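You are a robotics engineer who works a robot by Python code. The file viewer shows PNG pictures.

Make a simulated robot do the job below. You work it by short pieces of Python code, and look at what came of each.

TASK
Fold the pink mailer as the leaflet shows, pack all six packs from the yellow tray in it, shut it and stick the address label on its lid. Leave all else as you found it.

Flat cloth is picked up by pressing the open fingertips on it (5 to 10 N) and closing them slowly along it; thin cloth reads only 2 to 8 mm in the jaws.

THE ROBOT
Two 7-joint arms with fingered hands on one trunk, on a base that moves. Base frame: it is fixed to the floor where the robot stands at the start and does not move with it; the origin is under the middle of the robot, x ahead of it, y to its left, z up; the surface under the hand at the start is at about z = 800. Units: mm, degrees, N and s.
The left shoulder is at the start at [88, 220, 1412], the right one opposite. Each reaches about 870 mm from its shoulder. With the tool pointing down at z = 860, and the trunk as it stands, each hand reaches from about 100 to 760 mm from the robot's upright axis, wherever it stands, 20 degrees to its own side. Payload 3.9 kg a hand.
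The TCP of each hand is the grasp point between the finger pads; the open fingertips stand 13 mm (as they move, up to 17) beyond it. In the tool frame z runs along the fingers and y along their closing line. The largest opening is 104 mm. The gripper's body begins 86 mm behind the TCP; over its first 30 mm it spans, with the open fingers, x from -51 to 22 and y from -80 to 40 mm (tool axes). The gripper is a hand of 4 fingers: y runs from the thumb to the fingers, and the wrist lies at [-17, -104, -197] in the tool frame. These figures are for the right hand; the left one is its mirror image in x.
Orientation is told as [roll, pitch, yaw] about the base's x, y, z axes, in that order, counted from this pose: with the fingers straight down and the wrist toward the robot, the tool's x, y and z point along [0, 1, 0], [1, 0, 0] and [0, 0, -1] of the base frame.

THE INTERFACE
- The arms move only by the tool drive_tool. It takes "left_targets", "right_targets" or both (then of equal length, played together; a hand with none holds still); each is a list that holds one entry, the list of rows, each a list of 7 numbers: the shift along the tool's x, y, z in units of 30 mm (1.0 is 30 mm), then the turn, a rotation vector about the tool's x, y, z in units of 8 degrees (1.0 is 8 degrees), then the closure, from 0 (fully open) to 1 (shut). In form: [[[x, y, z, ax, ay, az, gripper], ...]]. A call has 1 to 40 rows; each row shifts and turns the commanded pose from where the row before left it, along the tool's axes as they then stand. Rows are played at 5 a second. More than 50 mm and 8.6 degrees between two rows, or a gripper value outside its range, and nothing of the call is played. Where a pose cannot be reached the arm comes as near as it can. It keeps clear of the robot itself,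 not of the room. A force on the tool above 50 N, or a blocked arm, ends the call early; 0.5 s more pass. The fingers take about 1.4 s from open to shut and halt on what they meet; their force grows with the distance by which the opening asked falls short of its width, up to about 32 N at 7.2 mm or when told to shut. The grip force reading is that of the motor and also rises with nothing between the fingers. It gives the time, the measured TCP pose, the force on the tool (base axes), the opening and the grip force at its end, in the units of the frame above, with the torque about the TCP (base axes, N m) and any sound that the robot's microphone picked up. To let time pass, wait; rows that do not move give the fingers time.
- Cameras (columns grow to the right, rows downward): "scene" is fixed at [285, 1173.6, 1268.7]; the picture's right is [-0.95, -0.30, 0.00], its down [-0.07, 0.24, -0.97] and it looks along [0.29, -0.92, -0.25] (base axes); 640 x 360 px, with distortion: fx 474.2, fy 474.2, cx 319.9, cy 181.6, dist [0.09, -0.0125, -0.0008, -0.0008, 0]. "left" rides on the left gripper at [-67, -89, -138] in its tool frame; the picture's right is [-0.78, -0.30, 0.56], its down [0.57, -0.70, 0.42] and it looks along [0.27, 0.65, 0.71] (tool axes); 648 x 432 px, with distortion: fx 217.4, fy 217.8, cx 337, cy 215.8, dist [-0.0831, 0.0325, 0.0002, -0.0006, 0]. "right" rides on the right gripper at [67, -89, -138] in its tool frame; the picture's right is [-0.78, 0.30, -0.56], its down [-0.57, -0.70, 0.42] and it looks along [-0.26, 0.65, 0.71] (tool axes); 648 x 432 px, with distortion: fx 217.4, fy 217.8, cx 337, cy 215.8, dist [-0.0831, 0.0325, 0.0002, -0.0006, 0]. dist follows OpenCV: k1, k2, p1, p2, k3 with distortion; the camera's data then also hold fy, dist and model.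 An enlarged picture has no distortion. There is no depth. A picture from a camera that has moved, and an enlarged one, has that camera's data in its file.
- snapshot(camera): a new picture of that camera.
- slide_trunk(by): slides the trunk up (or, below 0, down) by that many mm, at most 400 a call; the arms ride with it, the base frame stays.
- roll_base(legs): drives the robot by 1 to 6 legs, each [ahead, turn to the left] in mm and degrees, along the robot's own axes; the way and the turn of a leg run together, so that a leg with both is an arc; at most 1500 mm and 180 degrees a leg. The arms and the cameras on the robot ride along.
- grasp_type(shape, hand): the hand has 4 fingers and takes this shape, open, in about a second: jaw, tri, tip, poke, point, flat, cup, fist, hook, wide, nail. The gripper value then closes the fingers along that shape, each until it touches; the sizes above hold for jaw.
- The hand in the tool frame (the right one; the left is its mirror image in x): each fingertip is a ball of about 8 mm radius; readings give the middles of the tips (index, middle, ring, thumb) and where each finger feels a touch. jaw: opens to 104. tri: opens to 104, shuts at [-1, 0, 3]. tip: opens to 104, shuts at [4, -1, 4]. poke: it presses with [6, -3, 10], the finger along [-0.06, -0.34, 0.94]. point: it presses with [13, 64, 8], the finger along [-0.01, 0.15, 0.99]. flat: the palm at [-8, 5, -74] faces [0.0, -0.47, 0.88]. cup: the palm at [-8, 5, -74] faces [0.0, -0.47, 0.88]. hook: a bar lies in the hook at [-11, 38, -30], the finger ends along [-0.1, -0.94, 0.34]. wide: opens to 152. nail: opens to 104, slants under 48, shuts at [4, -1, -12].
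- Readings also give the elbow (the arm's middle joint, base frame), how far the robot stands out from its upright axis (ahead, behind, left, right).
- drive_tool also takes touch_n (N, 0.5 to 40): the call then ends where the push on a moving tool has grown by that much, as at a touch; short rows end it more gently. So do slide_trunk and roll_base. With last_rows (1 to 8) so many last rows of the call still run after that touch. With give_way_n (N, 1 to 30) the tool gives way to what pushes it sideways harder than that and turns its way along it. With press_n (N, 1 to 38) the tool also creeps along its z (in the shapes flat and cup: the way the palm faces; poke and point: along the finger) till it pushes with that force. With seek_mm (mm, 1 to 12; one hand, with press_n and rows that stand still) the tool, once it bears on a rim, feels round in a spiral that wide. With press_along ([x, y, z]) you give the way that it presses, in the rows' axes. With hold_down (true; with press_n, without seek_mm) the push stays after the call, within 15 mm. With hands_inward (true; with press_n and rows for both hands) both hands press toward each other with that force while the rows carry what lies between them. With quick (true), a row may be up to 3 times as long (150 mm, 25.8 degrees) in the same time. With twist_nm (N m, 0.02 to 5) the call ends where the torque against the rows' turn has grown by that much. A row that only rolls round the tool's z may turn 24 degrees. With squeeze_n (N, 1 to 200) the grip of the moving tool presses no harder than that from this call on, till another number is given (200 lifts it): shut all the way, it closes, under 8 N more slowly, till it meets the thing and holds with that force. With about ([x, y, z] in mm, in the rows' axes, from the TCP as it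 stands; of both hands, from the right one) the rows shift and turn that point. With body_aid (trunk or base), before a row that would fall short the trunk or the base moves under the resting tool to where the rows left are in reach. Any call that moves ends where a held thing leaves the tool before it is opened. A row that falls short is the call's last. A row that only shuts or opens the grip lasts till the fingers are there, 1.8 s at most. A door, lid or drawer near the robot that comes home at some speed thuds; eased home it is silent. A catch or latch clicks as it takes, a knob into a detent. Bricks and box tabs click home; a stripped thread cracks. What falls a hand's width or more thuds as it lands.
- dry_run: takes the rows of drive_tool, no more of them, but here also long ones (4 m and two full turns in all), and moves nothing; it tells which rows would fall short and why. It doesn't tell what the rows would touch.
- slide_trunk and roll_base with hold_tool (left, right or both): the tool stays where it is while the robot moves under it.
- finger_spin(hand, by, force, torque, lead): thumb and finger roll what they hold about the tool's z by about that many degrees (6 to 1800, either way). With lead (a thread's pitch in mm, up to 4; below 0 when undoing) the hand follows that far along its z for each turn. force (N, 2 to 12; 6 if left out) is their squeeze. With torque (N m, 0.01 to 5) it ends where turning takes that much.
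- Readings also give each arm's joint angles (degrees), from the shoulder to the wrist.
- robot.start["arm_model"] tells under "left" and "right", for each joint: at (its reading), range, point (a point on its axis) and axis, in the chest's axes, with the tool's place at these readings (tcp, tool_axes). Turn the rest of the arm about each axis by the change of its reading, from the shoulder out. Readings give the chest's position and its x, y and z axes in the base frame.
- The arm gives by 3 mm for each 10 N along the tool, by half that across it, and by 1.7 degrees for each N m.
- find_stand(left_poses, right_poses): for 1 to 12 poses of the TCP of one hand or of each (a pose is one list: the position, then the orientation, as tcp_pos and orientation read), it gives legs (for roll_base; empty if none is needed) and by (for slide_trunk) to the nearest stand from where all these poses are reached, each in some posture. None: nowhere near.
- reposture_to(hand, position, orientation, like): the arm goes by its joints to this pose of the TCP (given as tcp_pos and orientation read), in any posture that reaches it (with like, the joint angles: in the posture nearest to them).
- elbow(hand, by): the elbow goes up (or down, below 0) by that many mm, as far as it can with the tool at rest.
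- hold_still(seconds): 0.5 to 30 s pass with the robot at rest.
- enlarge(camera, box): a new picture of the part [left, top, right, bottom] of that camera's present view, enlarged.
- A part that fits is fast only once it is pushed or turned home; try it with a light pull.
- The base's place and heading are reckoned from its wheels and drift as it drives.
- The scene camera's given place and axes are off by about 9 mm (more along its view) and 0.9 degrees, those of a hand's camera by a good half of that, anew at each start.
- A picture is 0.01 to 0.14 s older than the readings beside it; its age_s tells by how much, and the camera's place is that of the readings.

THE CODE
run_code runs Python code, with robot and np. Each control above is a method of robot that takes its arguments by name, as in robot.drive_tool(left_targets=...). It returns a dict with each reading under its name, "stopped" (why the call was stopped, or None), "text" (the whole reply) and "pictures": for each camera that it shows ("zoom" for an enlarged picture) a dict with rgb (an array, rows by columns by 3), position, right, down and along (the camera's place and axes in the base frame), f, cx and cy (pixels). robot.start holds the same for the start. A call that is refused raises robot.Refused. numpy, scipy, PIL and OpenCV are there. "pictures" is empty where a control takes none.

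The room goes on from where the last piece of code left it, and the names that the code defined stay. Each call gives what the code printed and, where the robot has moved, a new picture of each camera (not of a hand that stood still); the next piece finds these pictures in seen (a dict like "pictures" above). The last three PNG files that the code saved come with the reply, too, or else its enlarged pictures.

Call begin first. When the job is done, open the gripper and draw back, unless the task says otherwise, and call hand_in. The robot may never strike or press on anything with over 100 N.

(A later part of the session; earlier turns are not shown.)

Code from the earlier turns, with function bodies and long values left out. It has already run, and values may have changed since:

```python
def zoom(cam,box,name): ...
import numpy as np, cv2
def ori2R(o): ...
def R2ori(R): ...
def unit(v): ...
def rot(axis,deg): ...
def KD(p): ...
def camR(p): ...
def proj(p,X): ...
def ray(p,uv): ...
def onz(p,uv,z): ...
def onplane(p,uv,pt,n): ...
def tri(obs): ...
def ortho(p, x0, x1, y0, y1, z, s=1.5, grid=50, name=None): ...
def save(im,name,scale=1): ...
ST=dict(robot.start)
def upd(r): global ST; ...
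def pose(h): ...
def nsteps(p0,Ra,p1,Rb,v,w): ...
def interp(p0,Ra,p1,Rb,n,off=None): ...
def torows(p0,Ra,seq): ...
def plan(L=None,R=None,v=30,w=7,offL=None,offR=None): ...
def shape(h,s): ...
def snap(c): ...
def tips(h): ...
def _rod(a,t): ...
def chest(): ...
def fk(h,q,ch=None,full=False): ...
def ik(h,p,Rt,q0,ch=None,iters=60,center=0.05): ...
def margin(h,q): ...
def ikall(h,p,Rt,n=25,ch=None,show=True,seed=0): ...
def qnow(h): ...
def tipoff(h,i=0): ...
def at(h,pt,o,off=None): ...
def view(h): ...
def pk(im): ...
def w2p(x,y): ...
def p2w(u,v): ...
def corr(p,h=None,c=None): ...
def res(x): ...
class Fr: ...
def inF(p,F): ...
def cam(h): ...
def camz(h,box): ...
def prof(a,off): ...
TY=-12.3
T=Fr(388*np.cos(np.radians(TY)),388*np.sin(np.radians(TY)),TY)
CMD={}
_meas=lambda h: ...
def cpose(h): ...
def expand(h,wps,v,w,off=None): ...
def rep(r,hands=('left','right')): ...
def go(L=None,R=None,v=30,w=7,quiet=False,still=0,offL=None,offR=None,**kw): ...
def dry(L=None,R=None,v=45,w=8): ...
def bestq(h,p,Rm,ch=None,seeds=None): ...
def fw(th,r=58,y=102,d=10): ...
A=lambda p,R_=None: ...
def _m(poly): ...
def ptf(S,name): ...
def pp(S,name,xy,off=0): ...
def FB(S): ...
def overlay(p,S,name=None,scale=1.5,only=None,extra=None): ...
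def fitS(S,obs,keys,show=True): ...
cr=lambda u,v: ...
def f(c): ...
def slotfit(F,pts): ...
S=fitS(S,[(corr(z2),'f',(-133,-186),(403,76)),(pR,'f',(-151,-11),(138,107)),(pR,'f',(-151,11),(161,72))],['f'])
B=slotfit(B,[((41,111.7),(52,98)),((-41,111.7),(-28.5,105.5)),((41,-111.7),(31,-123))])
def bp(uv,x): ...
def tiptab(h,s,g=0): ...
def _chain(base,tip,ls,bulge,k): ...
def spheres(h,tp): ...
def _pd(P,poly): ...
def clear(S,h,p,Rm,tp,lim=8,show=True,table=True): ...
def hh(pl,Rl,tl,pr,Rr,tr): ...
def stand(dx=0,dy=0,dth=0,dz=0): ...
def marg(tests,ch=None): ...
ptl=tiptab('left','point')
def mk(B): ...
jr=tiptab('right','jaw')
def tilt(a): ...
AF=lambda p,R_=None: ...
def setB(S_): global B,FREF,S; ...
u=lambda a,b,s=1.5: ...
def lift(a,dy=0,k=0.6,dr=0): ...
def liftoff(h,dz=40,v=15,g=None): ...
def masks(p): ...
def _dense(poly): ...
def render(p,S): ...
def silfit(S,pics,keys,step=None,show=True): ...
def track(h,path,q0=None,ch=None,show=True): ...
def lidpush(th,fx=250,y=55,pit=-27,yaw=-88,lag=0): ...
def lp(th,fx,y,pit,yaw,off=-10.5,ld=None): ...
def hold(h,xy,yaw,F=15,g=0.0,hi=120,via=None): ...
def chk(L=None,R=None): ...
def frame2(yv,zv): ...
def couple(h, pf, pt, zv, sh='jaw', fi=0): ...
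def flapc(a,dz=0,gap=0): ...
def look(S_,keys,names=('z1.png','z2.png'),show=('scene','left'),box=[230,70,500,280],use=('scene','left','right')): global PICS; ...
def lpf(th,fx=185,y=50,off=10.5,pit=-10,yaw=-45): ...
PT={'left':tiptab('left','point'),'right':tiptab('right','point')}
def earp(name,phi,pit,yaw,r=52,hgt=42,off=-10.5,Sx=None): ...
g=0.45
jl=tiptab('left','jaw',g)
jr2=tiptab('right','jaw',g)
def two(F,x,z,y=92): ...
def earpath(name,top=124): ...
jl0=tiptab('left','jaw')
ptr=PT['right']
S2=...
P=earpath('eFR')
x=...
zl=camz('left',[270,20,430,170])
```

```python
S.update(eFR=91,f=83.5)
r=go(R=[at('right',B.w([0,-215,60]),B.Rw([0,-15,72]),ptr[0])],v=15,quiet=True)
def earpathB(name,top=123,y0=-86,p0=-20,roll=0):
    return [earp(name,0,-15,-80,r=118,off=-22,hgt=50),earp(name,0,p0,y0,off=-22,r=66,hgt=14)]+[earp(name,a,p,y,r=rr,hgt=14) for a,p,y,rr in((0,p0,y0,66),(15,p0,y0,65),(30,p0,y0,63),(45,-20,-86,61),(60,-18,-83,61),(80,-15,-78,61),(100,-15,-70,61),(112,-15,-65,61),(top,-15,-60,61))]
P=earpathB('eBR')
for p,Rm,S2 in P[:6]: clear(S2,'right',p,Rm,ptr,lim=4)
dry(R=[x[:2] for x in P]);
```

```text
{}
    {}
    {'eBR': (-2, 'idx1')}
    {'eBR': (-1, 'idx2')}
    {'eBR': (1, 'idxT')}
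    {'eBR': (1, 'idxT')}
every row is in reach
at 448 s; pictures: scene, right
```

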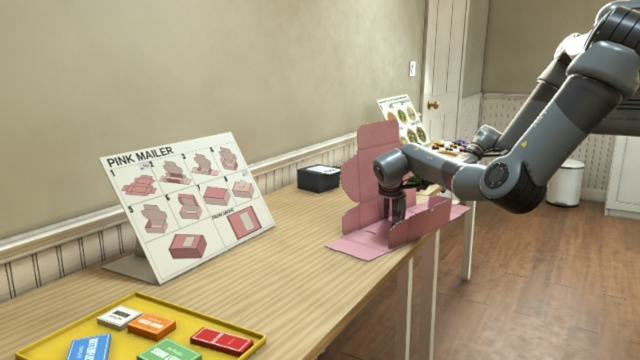

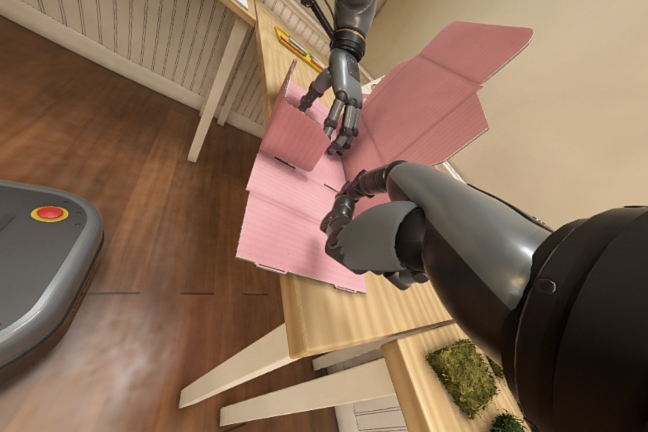

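```python
def earpathB(name,top=123,y0=-86,p0=-20):
    return [earp(name,0,-15,-80,r=118,off=-22,hgt=50),earp(name,0,p0,y0,off=-22,r=66,hgt=14)]+[earp(name,a,p,y,r=rr,hgt=14) for a,p,y,rr in((0,p0,y0,66),(15,p0,y0,65),(30,p0,y0,63),(45,-20,-86,61),(60,-18,-85,60),(80,-15,-84,58),(100,-15,-84,57),(112,-15,-84,57),(top,-15,-84,57))]
P=earpathB('eBR')
for p,Rm,S2 in P[6:]: clear(S2,'right',p,Rm,ptr,lim=8)
chk(R=[x[:2] for x in P]); r=go(R=[x[:2] for x in P[:2]],v=12,still=1)
for x in P[2:7]:
    r=go(R=[x[:2]],v=4,w=3,still=2)
    if np.linalg.norm(r['right_ft_force'])>4.5: break
look(x[2],None,show=('left',));
```

```text
{'eBR': (0, 'idxT'), 'sR': (7, 'idxT')}
    {'eBR': (1, 'idxT')}
    {'eBR': (0, 'idxT')}
    {'eBR': (0, 'idxT')}
    {'base': (8, 'idxT'), 'eBR': (1, 'idxT')}
t=454.4
 R p [109.4, -240.0, -8.1] o [-0.2, -19.9, 86.1] F [-0.9, -0.5, 0.5] w 0.0 ff 0.1 idx [100, -180, 13] th [92, -219, 26] q [52, 45, -116, 36, 23, 63, 44]
  * left_touch: [-, [9.2, 62.9, 11.8], -, [-3.9, -64.8, 8.4]]
t=455.6
 R p [97.4, -239.8, -7.8] o [-0.2, -19.9, 86.1] F [0.3, -0.3, -0.3] w 0.0 ff 0.1 idx [88, -180, 13] th [80, -219, 26] q [52, 50, -114, 44, 22, 60, 42]
  * left_touch: [-, [8.9, 63.3, 12.1], -, [-4.0, -64.5, 8.1]]
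t=457.2
 R p [79.0, -238.4, -6.0] o [-0.2, -19.9, 86.0] F [0.7, -0.5, -0.1] w 0.0 ff 0.0 idx [70, -178, 15] th [62, -218, 28] q [53, 54, -114, 53, 22, 56, 39]
  * left_touch: [-, [9.3, 62.6, 11.8], -, [-3.9, -65.4, 7.8]]
  * right_touch: [[20.7, 62.2, -15.7], -, -, -]
t=458.7
 R p [65.2, -233.6, -5.0] o [-0.2, -19.8, 85.9] F [1.6, -0.4, -0.9] w 95.8 ff 0.0 idx [56, -174, 16] th [48, -213, 29] q [53, 57, -113, 60, 22, 52, 38]
  * left_touch: [-, [9.2, 62.9, 12.3], -, [-3.8, -65.0, 9.1]]
  * right_touch: [[17.9, 68.1, 4.9], -, -, -]
t=460.6
 R p [51.4, -224.1, -4.4] o [-0.2, -19.8, 85.9] F [0.5, -0.3, -0.6] w 95.8 ff 0.0 idx [42, -164, 17] th [35, -203, 30] q [53, 59, -112, 65, 21, 48, 37]
  * left_touch: [-, [9.4, 62.6, 12.5], -, [-4.2, -65.1, 7.6]]
  * right_touch: [[18.0, 69.4, 6.7], -, -, -]
t=462.1
 R p [39.0, -213.9, -1.5] o [-0.1, -18.1, 84.9] F [-0.0, -1.4, -0.7] w 95.8 ff 0.1 idx [31, -154, 18] th [23, -192, 32] q [54, 62, -111, 72, 20, 42, 37]
  * left_touch: [-, [8.6, 62.8, 11.2], -, [-4.5, -64.5, 8.2]]
  * right_touch: [[17.9, 69.0, 6.5], -, -, -]
at 463 s; pictures: scene, right, z1.png
```

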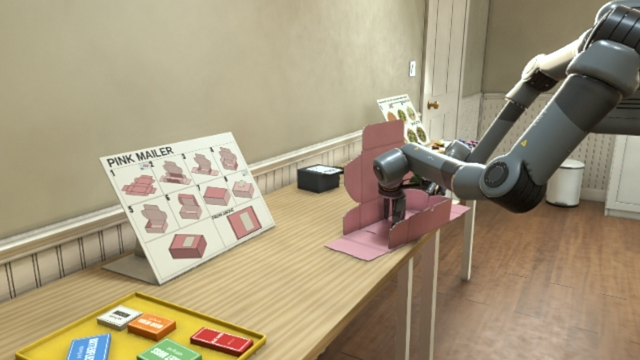

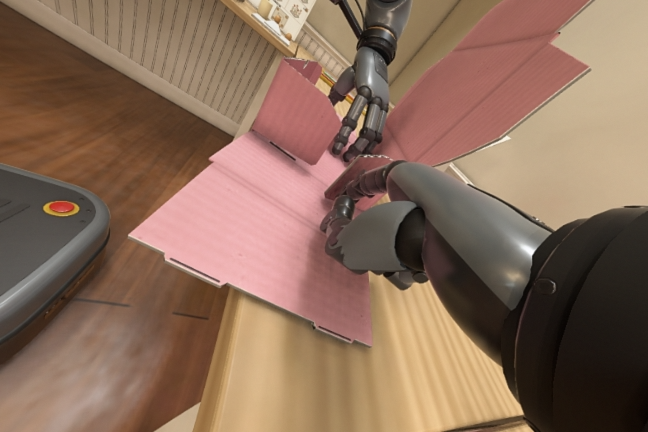

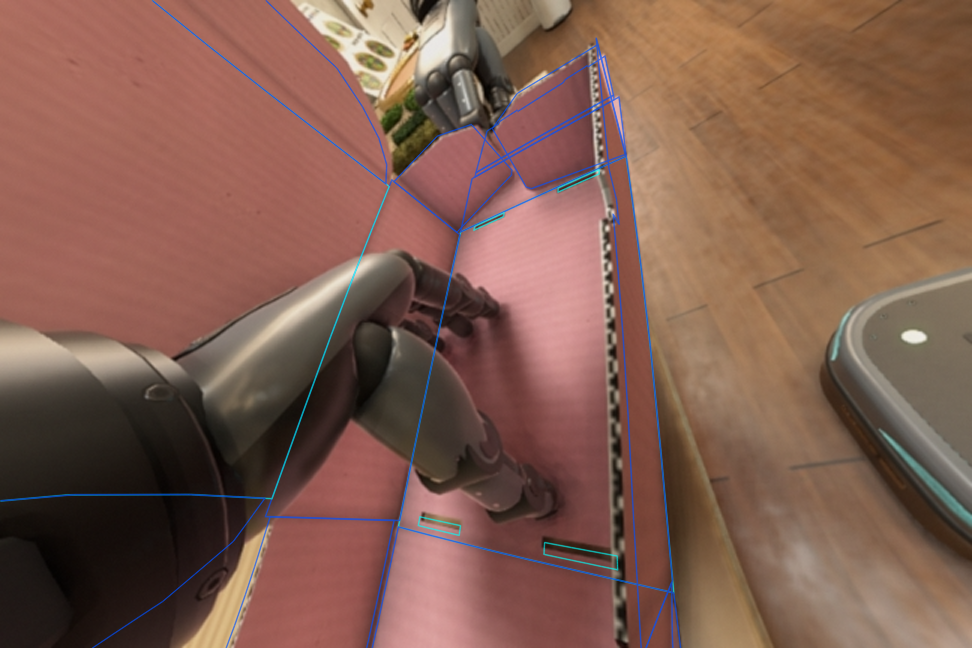

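```python
S.update(b=89,f=85)
P=earpathB('eBR',top=122)
r=go(R=[x[:2] for x in P[7:]],v=5,w=3,still=4)
look(P[-1][2],None,show=('left',),names=('z1.png',))
r=go(R=[earp('eBR',a,-15,-84,r=57,hgt=16)[:2] for a in(105,85,65)]+[at('right',B.w([25,-215,75]),B.Rw([0,-10,80]),ptr[0])],v=7,still=3,quiet=True)
S2=look(dict(S,eBR=88),['b'],show=('right',),names=('z2.png',)); zl=camz('left',[240,20,430,190]); overlay(zl,S2,'z3.png');
```

```text
t=468.9
 R p [29.9, -154.6, -1.9] o [-0.5, -15.0, 84.2] F [0.1, -1.5, 0.4] w 0.0 ff 0.1 idx [23, -92, 14] th [14, -131, 30] q [56, 60, -109, 80, 19, 30, 40]
  * left_touch: [-, [9.0, 62.6, 12.9], -, [-3.9, -64.6, 8.6]]
  * right_touch: [[8.5, 69.9, 6.4], -, -, -]
{'b': 88.3}
at 478 s; pictures: scene, right, z1.png, z2.png, z3.png
```

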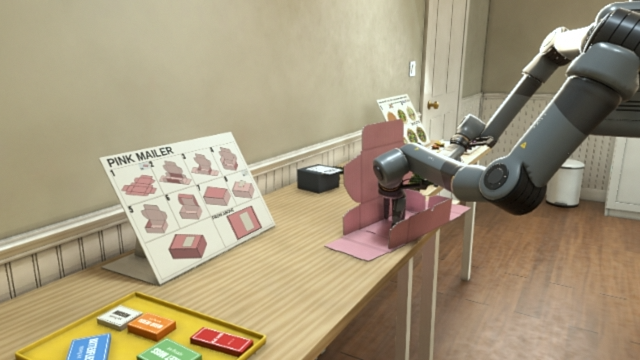

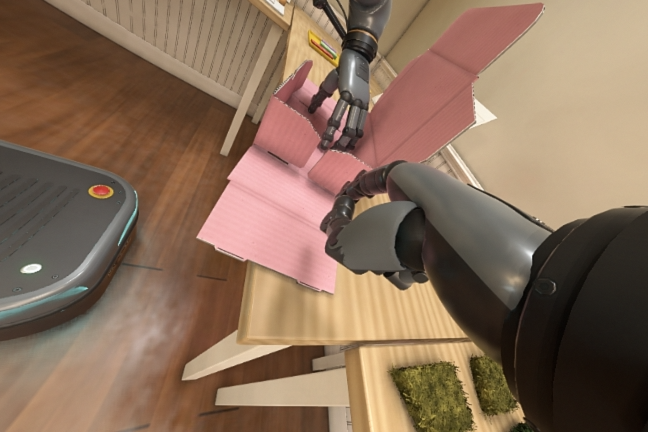

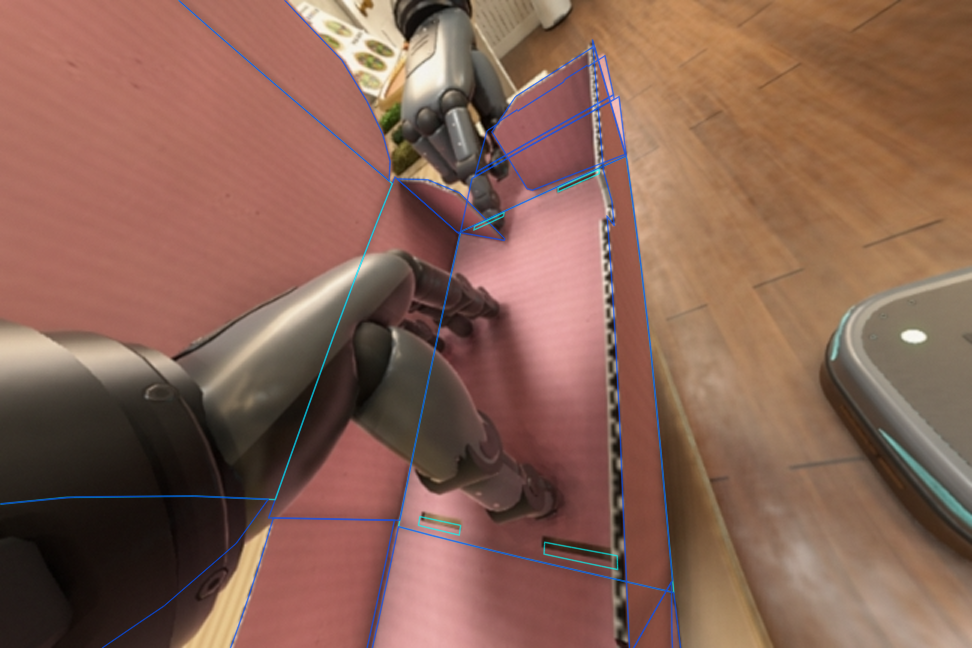

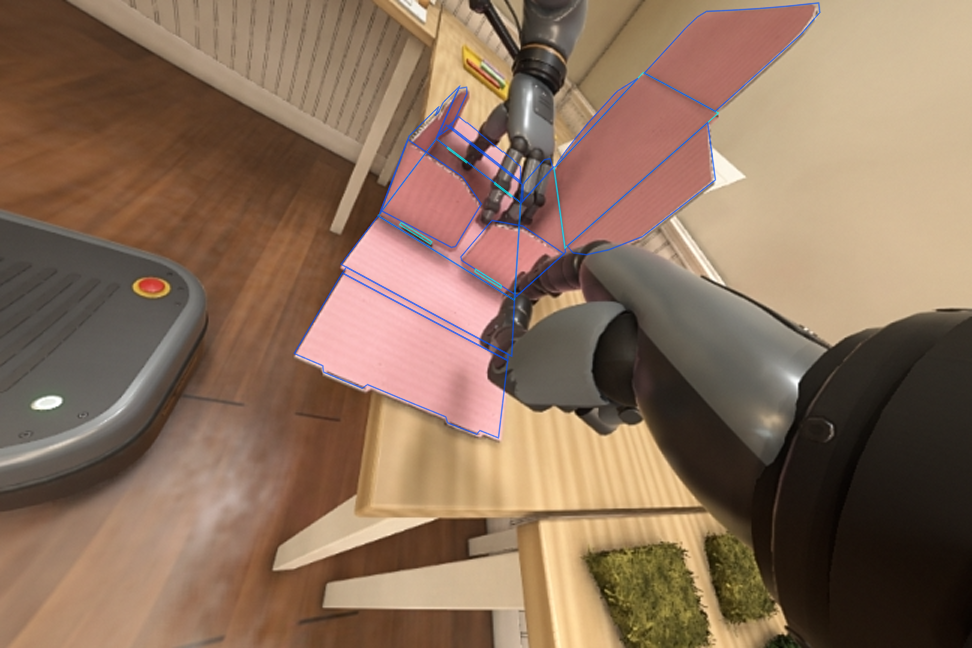

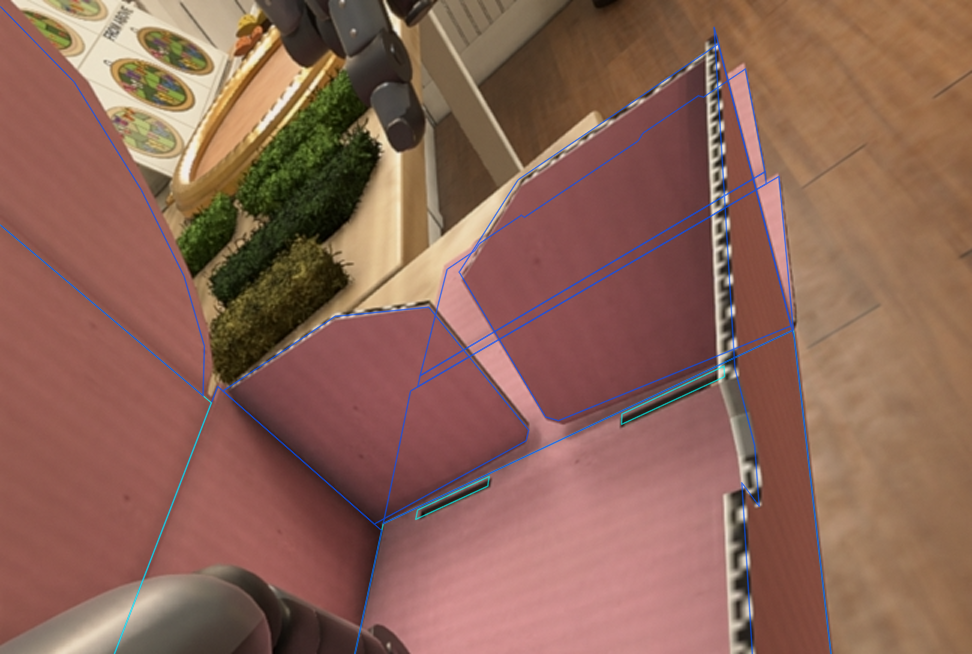

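```python
setB(dict(S2,eBR=89))
liftoff('left',110)
r=go(R=[(B.w([-30,-215,135]),B.Rw([0,0,45]))],v=22,quiet=True); shape('right','jaw')
Bt=Fr(*T.w([38,-20,0])[:2],TY)
def two(F,x,z,y=54,yl=-25,yr=25):
    return (*at('left',F.w([x,y+25,z]),F.Rw([0,0,yl]),jl[0]),g),(*at('right',F.w([x,-y,z]),F.Rw([0,0,yr]),jr2[0]),g)
W=[two(B,-50,120),two(B,-52,32),two(B,-66,32),two(Bt,-68,32),two(Bt,-52,32),two(Bt,-50,118)]
for l,r_ in W[:3]: print(hh(*l[:2],jl,*r_[:2],jr2)); clear(S,'left',*l[:2],jl); clear(S,'right',*r_[:2],jr2)
print(B.l(W[3][0][0])-B.l(W[2][0][0]),B.l(W[3][1][0])-B.l(W[2][1][0]))
```

```text
(94, 'cam', 'cam')
    {}
    {}
(94, 'cam', 'cam')
    {}
    {}
(94, 'cam', 'cam')
    {'f': (3, 'idxT')}
    {'f': (3, 'idxT')}
[-53.35601274 -21.38934346   0.        ] [-15.46056923 -17.38111715   0.        ]
at 485 s; pictures: scene, right, left
```

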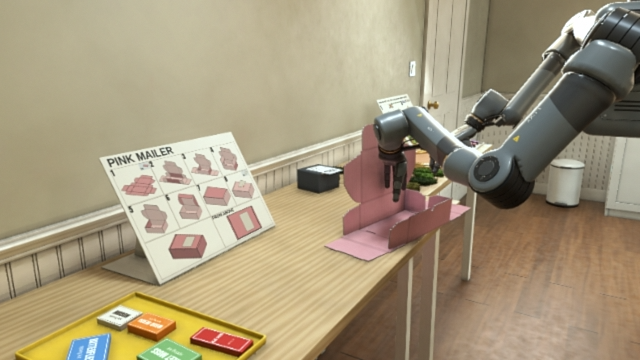

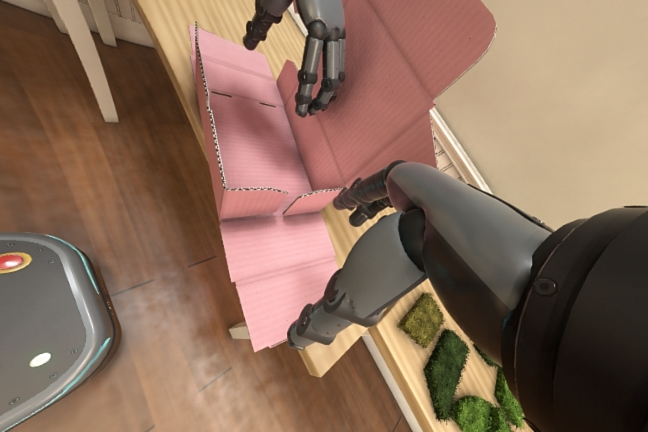

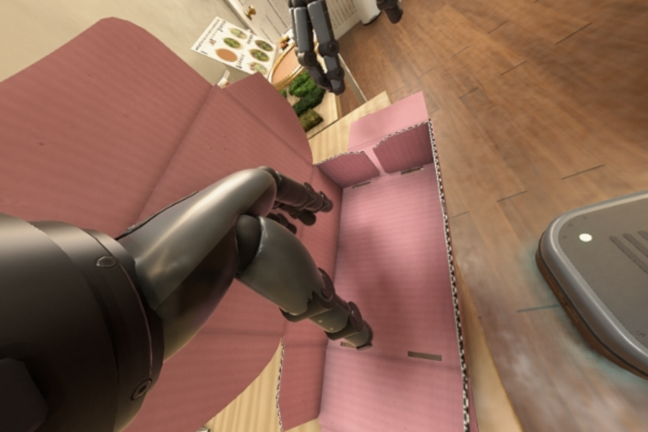

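```python
chk(L=[w[0] for w in W],R=[w[1] for w in W])
r=go(L=[w[0] for w in W[:2]],R=[w[1] for w in W[:2]],v=18,quiet=True)
r=go(L=[w[0] for w in W[2:4]],R=[w[1] for w in W[2:4]],v=3.5,w=2,still=2)
r=go(L=[w[0] for w in W[4:]],R=[w[1] for w in W[4:]],v=12,still=2,quiet=True)
setB(look(dict(S,x=Bt.o[0],y=Bt.o[1],yaw=Bt.yaw,f=81),['x','y','yaw','b'],use=('left','right'),show=('right','left'),names=('z1.png','z2.png')));print(T.l(B.o))
```

```text
t=493.5
 L p [-147.9, 84.3, 35.4] o [-0.2, -0.2, -12.9] F [0.6, -0.1, 0.4] w 56.4 ff 0.0 idx [-115, 67, 31] th [-184, 93, 32] q [-18, 20, -38, 122, -3, -60, 14]
 R p [-109.0, -96.1, 34.9] o [0.0, -0.2, 37.0] F [0.0, -0.1, 0.0] w 57.6 ff 0.0 idx [-86, -66, 31] th [-139, -118, 31] q [54, 64, -110, 124, -8, -48, 99]
  !! left off by 2.7 mm 0.3 deg [ 0.   2.7 -0.1]
{'x': 408.5, 'y': -114.2, 'yaw': -14.2, 'b': 86.1}
[ 35.40308765 -24.53802643   0.        ]
at 496 s; pictures: scene, right, left, z1.png, z2.png
```

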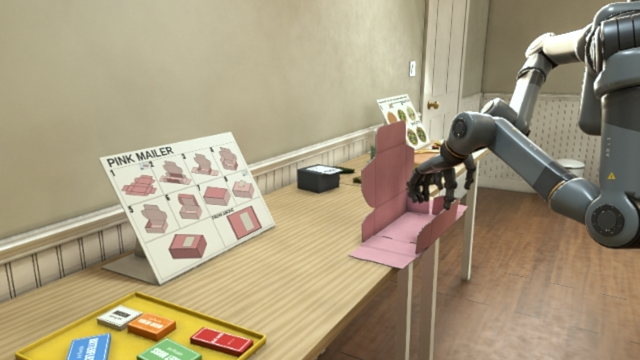

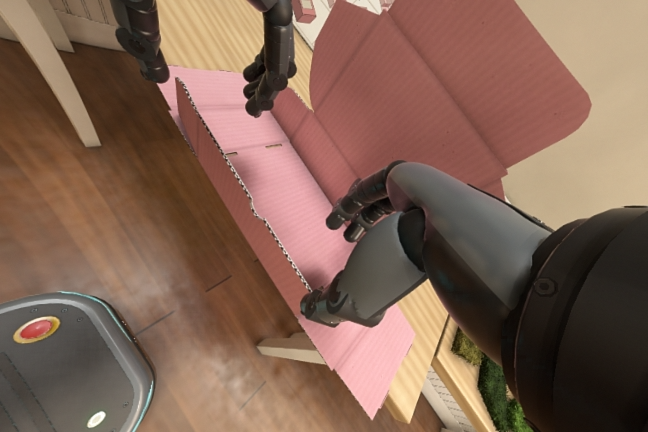

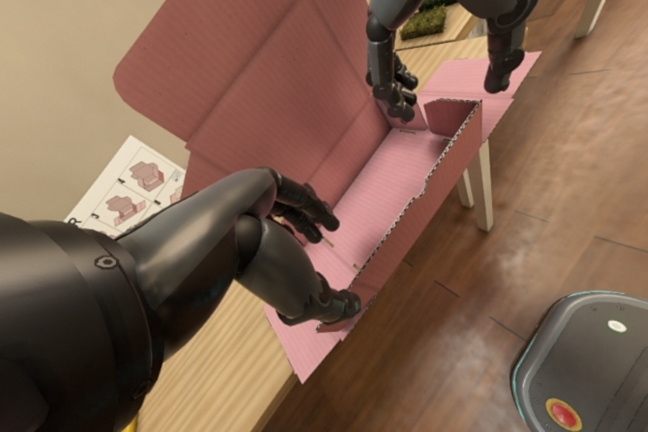

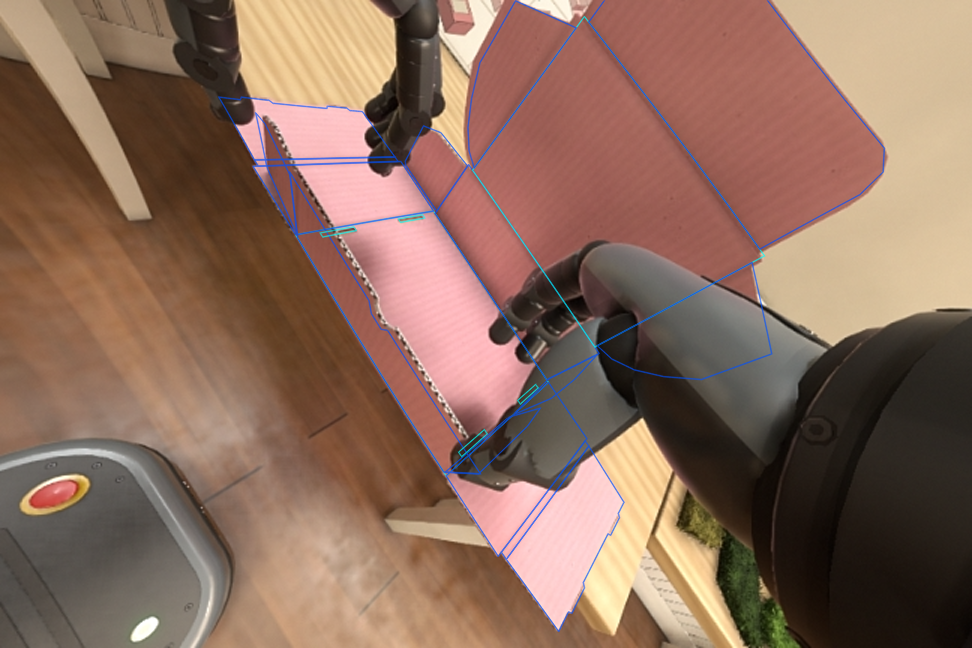

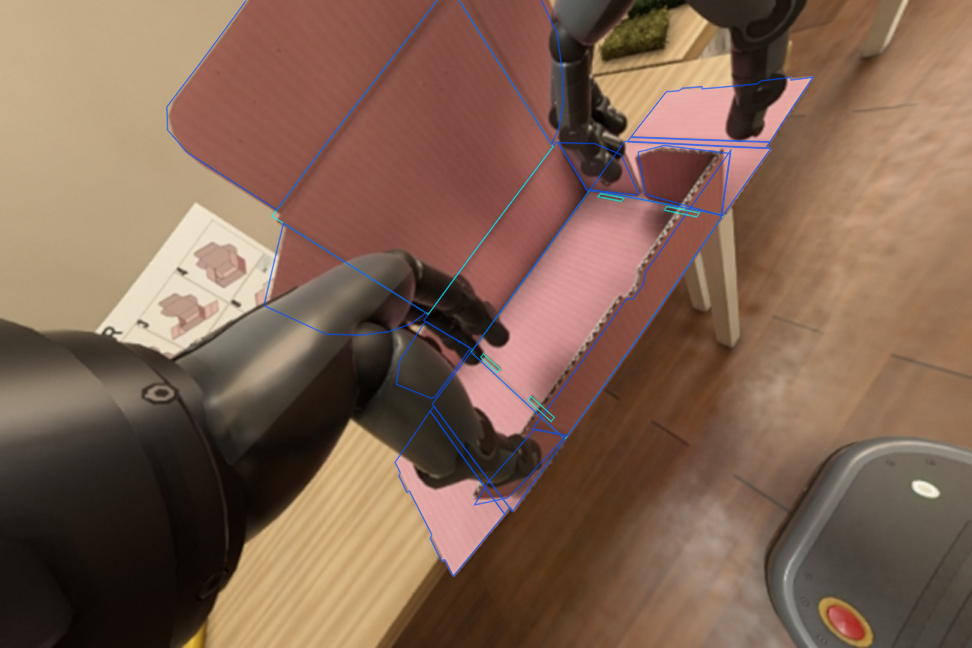

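```python
S.update(f=83)
r=go(L=[(B.w([-70,200,125]),B.Rw([0,0,-45]))],v=20,quiet=True); shape('left','point')
clear(S,'right',B.w([4,-27,15]),B.Rw([0,0,66]),jr,lim=12)
hold('right',(4,-27),66,F=20,g=0.0,hi=118)
setB(look(S,['x','y','yaw'],use=('left','right'),show=()))
P=earpath('eFL',top=123); P[0]=earp('eFL',0,-12,-50,off=-24,hgt=85,r=80)
print([hh(p,Rm,ptl,*pose('right'),ST['right_fingertips'])[0] for p,Rm,_ in P])
chk(L=[x[:2] for x in P]); r=go(L=[x[:2] for x in P[:2]],v=15,still=1)
ok=True
for x in P[2:7]:
    r=go(L=[x[:2]],v=4,w=3,still=1,quiet=True); print(r['left_ft_force'],end='')
    if np.linalg.norm(r['left_ft_force'])>4.5: ok=False;break
if ok:
    r=go(L=[x[:2] for x in P[7:]],v=5,w=3,still=4)
    look(P[-1][2],None,show=('right',),names=('z1.png',))
    r=go(L=[earp('eFL',a,-15,y,r=61,hgt=16)[:2] for a,y in((105,-82),(85,-75),(65,-70))]+[at('left',B.w([0,215,60]),B.Rw([0,-15,-72]),ptl[0])],v=7,still=3,quiet=True)
    S.update(eFL=90); overlay(camz('right',[240,40,430,210]),S,'z2.png')
```

```text
{'base': (0, 'midT'), 'b': (7, 'ringT'), 'TABLE': (2, 'midT')}
t=505.6
 R p [6.1, -25.3, 13.2] o [-0.5, -2.3, 65.8] F [-2.7, -4.1, 20.5] w 99.6 ff 0.1 idx [19, 34, 13] th [-19, -81, 10] q [66, 51, -111, 99, 21, -8, 53]
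  * right_touch: [-, [-9.4, 61.7, 11.4], -, [0.3, -59.9, 8.0]]
  !! right off by 0.4 mm 1.6 deg [ 0.2 -0.1 -0.3]
{'x': 412.9, 'y': -116.1, 'yaw': -12.8}
[188, 165, 157, 148, 137, 124, 110, 88, 67, 56, 48]
t=509.4
 L p [-141.2, 222.4, -2.9] o [0.2, -15.2, -38.2] F [-0.3, 0.5, -0.1] w 0.1 ff 0.0 idx [-103, 177, 10] th [-135, 195, 31] q [-36, 23, -12, 124, 48, -40, -44]
  * right_touch: [-, [-9.2, 64.3, 11.7], -, [-1.2, -63.9, 4.2]]
[0.6, 0.9, 0.1][-0.5, 1.0, 0.1][-0.8, 0.7, 0.2][-0.1, 0.7, 0.3][0.2, 0.2, 0.2]t=524.1
 L p [-10.9, 151.1, 7.0] o [0.6, -15.3, -88.4] F [0.4, 1.8, 1.0] w 0.0 ff 0.0 idx [-21, 90, 23] th [-29, 129, 40] q [12, 30, -22, 89, 83, -72, -76]
  * left_touch: [[-17.4, 70.0, 5.7], -, -, -]
  * right_touch: [-, [-9.1, 63.9, 12.3], -, [-1.9, -65.2, 5.6]]
at 529 s; pictures: scene, right, left, z1.png, z2.png
```

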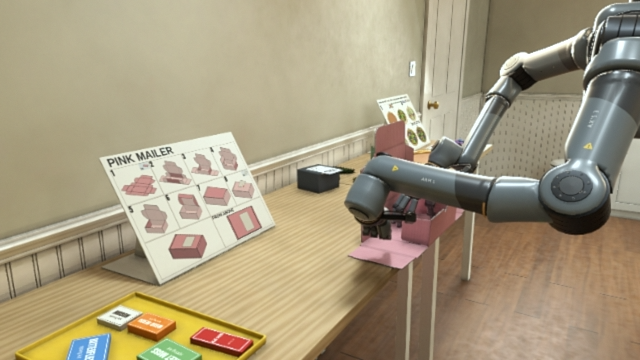

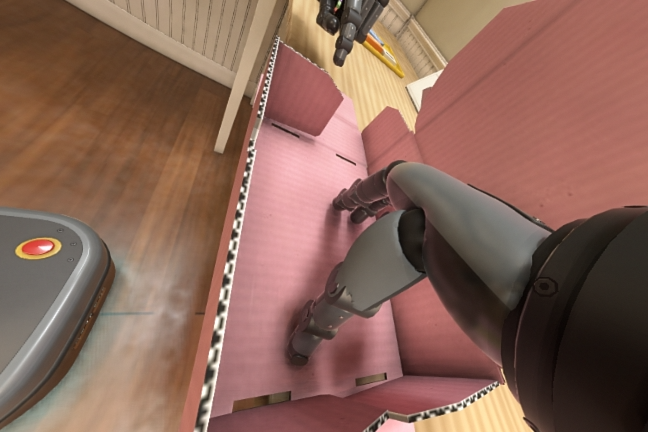

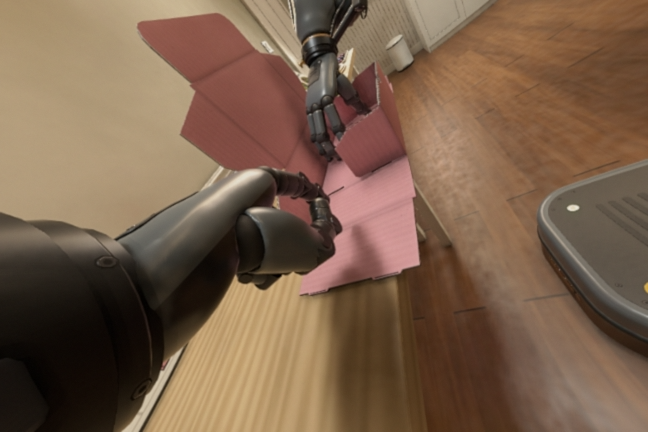

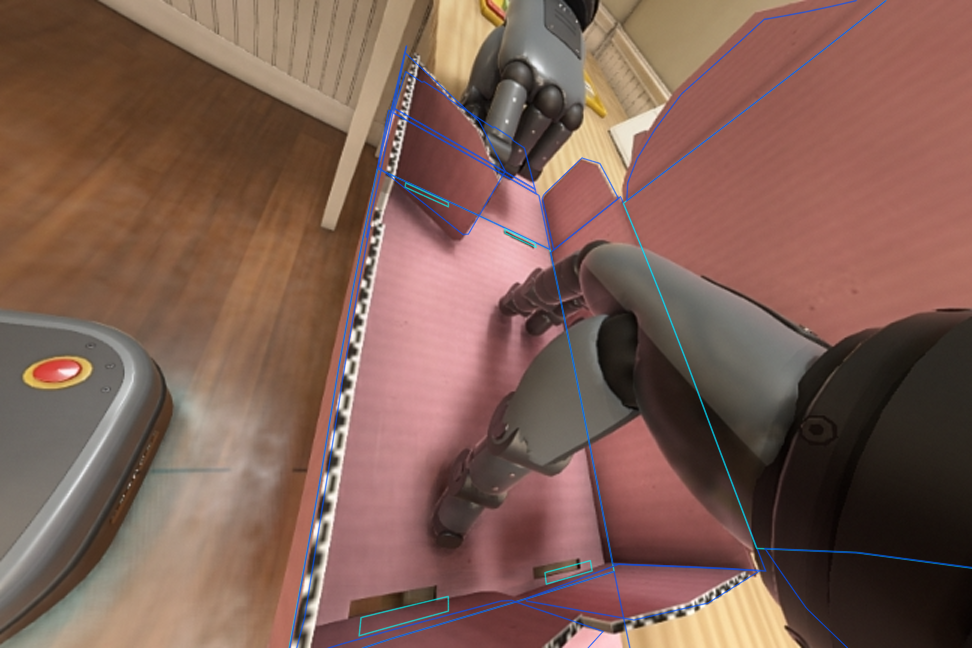

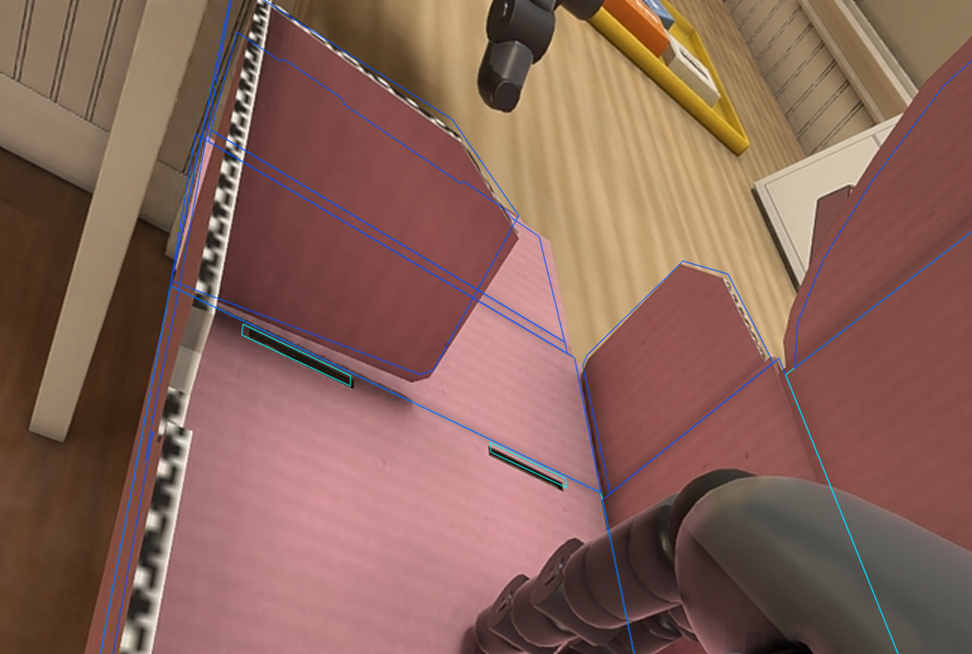

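```python
S.update(f=85.5,eFL=92)
P=earpathB('eBL',top=122,y0=-85)
dry(L=[x[:2] for x in P]); track('left',P[:4]);
print([hh(p,Rm,ptl,*pose('right'),ST['right_fingertips'])[0] for p,Rm,_ in P])
for p,Rm,S2 in P: print(clear(S2,'left',p,Rm,ptl,lim=5,show=False),end='')
```

```text
left hand would fall short: row 2 (row 2: the arm is stretched; short by 9.0 mm and 1.0 degrees; another posture of the arm reaches the last pose; with body_aid the robot looks for a place from which the rows are in reach)
left fingertips at the last pose, as now bent (base frame): [[455.0, -30.0, 821.0], [489.0, 48.0, 856.0], [508.0, 50.0, 860.0], [455.0, 9.0, 837.0]]
  q [ 36  34 -16  50  93 -80 -91] marg 35 err 0 0 elbow [-234.  378.  308.]
  q [  56   21  -13    7   91  -81 -115] marg 4 err 11 1 elbow [-160.  296.  362.]
  q [  53   22  -12   11   90  -82 -114] marg 9 err 0 0 elbow [-167.  304.  351.]
  q [  96   15   -8    2   90  -82 -151] marg 0 err 505 72 elbow [-127.  207.  559.]
[194, 144, 140, 135, 125, 112, 99, 80, 60, 48, 39]
{}{}{'eBL': (-2, 'idx1')}{'eBL': (-1, 'idx2'), 'sL': (4, 'idxT')}{'eBL': (0, 'idxT')}{'eBL': (0, 'idxT')}{'eBL': (0, 'idxT')}{'eBL': (0, 'idxT')}{'eBL': (0, 'idxT')}{'eBL': (0, 'idxT')}{'eBL': (1, 'idxT')}
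at 529 s; pictures: scene
```

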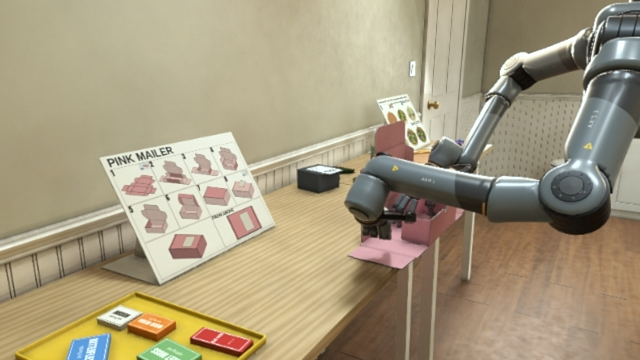

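```python
r=upd(robot.slide_trunk(by=-50,hold_tool='both'));CMD.clear();rep(r)
r=go(R=[(None,None)],still=6,press_n=20,hold_down=True)
setB(look(S,['x','y','yaw'],use=('left','right'),show=()))
P=earpathB('eBL',top=122,y0=-85)
chk(L=[x[:2] for x in P]); r=go(L=[x[:2] for x in P[:2]],v=12,still=1)
ok=not r['stopped'] and 'out of reach' not in r['text']
for x in (P[2:7] if ok else []):
    r=go(L=[x[:2]],v=4,w=3,still=1,quiet=True); print(r['left_ft_force'],end='')
    if np.linalg.norm(r['left_ft_force'])>4.5: ok=False;break
if ok:
    S.update(b=89);P=earpathB('eBL',top=122,y0=-85)
    r=go(L=[x[:2] for x in P[7:]],v=5,w=3,still=4)
    r=go(L=[earp('eBL',a,-15,-84,r=57,hgt=16)[:2] for a in(105,85,65)]+[at('left',B.w([25,215,75]),B.Rw([0,-10,-80]),ptl[0])],v=7,still=3,quiet=True)
    S.update(eBL=89); overlay(camz('right',[240,40,430,210]),S,'z2.png')
```

```text
t=530.7
 L p [-6.6, 278.0, 45.2] o [0.5, -15.0, -72.1] F [-1.2, -1.0, -0.3] w 96.0 ff 0.0 idx [0, 217, 63] th [-17, 251, 79] q [2, 42, -4, 103, 88, -73, -64]
 R p [2.1, -22.6, 12.2] o [-0.6, -2.8, 64.5] F [-2.0, -2.1, 19.4] w 99.9 ff 0.1 idx [17, 36, 12] th [-26, -81, 11] q [73, 55, -114, 106, 23, -9, 54]
  * right_touch: [-, [-8.7, 63.3, 12.4], -, [-0.1, -65.0, 5.7]]
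t=532.2
 R p [2.2, -22.4, 12.1] o [-0.5, -2.9, 64.4] F [-0.4, -1.1, 20.0] w 99.9 ff 0.1 idx [17, 36, 12] th [-26, -81, 11] q [73, 55, -114, 106, 23, -9, 54]
  * right_touch: [-, [-10.1, 62.9, 13.2], -, [-0.9, -65.1, 4.7]]
{'x': 411.1, 'y': -114.1, 'yaw': -13.5}
t=535.8
 L p [105.7, 239.1, -10.0] o [0.1, -20.1, -85.1] F [-0.8, 0.1, -0.2] w 96.0 ff 0.0 idx [98, 180, 13] th [89, 219, 25] q [39, 28, -13, 46, 92, -83, -94]
  * right_touch: [-, [-9.2, 63.6, 12.0], -, [0.3, -65.1, 5.2]]
[-0.8, -0.1, 0.2][0.4, -0.4, -1.0][1.5, -0.3, -0.6][1.1, 1.0, -0.1][0.8, 1.1, 0.2]t=546.8
 L p [29.6, 154.1, -1.3] o [0.1, -15.2, -84.3] F [-0.6, 1.4, -0.8] w 95.8 ff 0.1 idx [23, 92, 15] th [14, 131, 32] q [18, 31, -20, 89, 83, -73, -69]
  * left_touch: [[-8.4, 69.4, 5.6], -, -, -]
  * right_touch: [-, [-8.0, 62.9, 12.1], -, [-0.6, -65.1, 5.4]]
at 552 s; pictures: scene, left, z2.png
```

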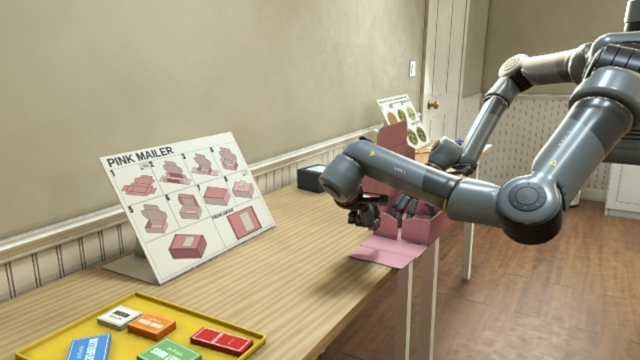

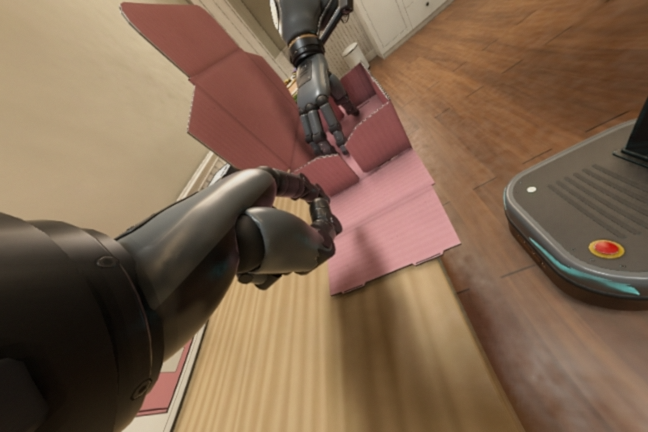

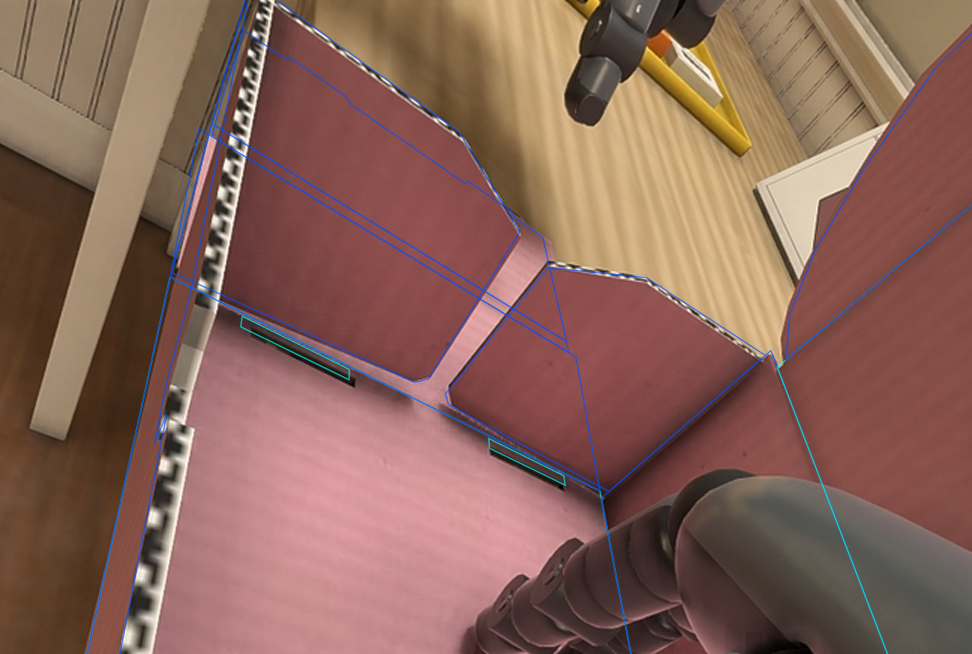

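```python
setB(look(S,['b'],use=('left','right'),show=()))
def sidep(side,th,r=58,x=-57,off=-10.5,pit=-40,yaw=-15):
    h='left' if side=='L' else 'right'; sy=1 if side=='L' else -1; S2=dict(S); S2['s'+side]=th
    return (*at(h,B.w(pp(S2,'s'+side,(x,sy*(117.5+r)),off)),B.Rw([0,pit,yaw*sy]),PT[h][0]),S2)
def sidepath(side,top=90):
    h='left' if side=='L' else 'right'; sy=1 if side=='L' else -1
    pre=[(*at(h,B.w([-75,sy*215,70]),B.Rw([0,-15,-50*sy]),PT[h][0]),S),(*at(h,B.w([-108,sy*195,30]),B.Rw([0,-30,-35*sy]),PT[h][0]),S),sidep(side,0,x=-105,off=-24,yaw=-25),sidep(side,0,off=-24,yaw=-25)]
    return pre+[sidep(side,a,yaw=y,pit=p,x=x) for a,y,p,x in((0,-25,-40,-57),(15,-25,-40,-56),(30,-28,-38,-50),(45,-35,-33,-42),(60,-45,-28,-30),(75,-52,-25,-20),(top,-55,-25,-15))]
P=sidepath('L')
for p,Rm,S2 in P: print(np.round(B.l(p+Rm@ptl[0])),end='');clear(S2,'left',p,Rm,ptl,lim=6)
dry(L=[x[:2] for x in P]);track('left',P[:5]);
```

```text
{'b': 89.9}
[-75. 215.  70.]    {}
[-108.  195.   30.]    {}
[-105.  176.  -23.]    {}
[-57. 176. -23.]    {'sL': (-10, 'idx1'), 'brL': (-3, 'idx1'), 'inL': (3, 'idx1')}
[-57. 176.  -9.]    {'sL': (-10, 'idx2'), 'brL': (2, 'idx1')}
[-56. 176.   6.]    {'sL': (-9, 'idx2'), 'brL': (-3, 'idx1'), 'inL': (2, 'idx1')}
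[-50. 173.  21.]    {'sL': (-11, 'idx2'), 'brL': (-8, 'idx1'), 'inL': (-5, 'idx1')}
[-42. 166.  35.]    {'sL': (-8, 'idx2'), 'brL': (-10, 'idx1'), 'inL': (-11, 'idx1')}
[-30. 156.  46.]    {'sL': (-4, 'idx2'), 'brL': (-4, 'idx1'), 'inL': (-5, 'idx1')}
[-20. 143.  55.]    {'sL': (0, 'idx2'), 'brL': (0, 'idx2'), 'inL': (2, 'idx2')}
[-15. 128.  60.]    {'sL': (1, 'idxT'), 'brL': (4, 'idx2')}
every row is in reach
  q [-28  44   2 131  74 -53 -43] marg 13 err 0 0 elbow [-539.  429.  241.]
  q [-43  29  -3 129  80 -31 -64] marg 14 err 0 0 elbow [-621.  352.  237.]
  q [ -43   12   -2  114  105  -31 -102] marg 23 err 0 0 elbow [-620.  271.  207.]
  q [-35  14  -4 111 100 -27 -94] marg 31 err 0 0 elbow [-585.  288.  187.]
  q [-36  15  -5 114  97 -25 -90] marg 29 err 0 0 elbow [-590.  294.  191.]
at 552 s; pictures: scene, 421_zoom.png
```

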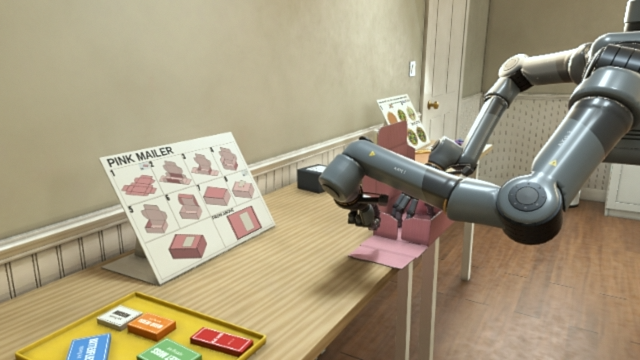

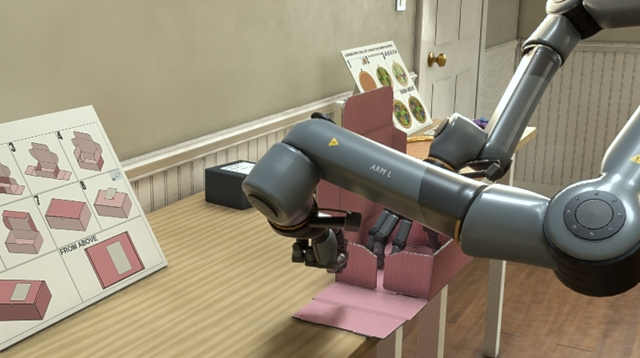

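```python
def sidepath(side,top=90):
    h='left' if side=='L' else 'right'; sy=1 if side=='L' else -1
    pre=[(*at(h,B.w([-75,sy*215,70]),B.Rw([0,-15,-50*sy]),PT[h][0]),S),(*at(h,B.w([-108,sy*195,30]),B.Rw([0,-30,-35*sy]),PT[h][0]),S),sidep(side,0,x=-105,off=-30,yaw=-20,r=54),sidep(side,0,off=-30,yaw=-18,r=54,x=-60)]
    return pre+[sidep(side,a,yaw=y,pit=p,x=x,off=o,r=54) for a,y,p,x,o in((0,-18,-40,-60,-19),(15,-18,-40,-60,-18),(30,-18,-38,-58,-16),(45,-22,-33,-55,-13),(60,-30,-28,-48,-11),(75,-42,-25,-35,-10.5),(top,-50,-25,-25,-11))]
P=sidepath('L')
chk(L=[x[:2] for x in P]); r=go(L=[x[:2] for x in P[:3]],v=15,quiet=True); r=go(L=[P[3][:2]],v=6,touch_n=5)
for x in P[4:9]:
    r=go(L=[x[:2]],v=4,w=3,still=1,quiet=True); print(r['left_ft_force'],end='')
    if np.linalg.norm(r['left_ft_force'])>7: break
look(x[2],None,show=('right','scene'));
```

```text
t=559.1
 L p [-102.6, 197.9, -70.8] o [0.2, -39.8, -18.3] F [0.5, -0.2, -0.4] w 0.0 ff 0.1 idx [-60, 171, -31] th [-103, 179, -31] q [-37, 14, -8, 112, 107, -17, -102]
  * right_touch: [-, [-8.9, 62.7, 12.1], -, [-0.5, -64.9, 6.3]]
[-1.1, 0.3, -1.6][-2.3, 0.2, -2.5][-0.6, 1.9, -3.4][-0.3, 1.9, -1.1][0.4, 1.6, 0.1]
at 567 s; pictures: scene, left, z1.png, z2.png
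```

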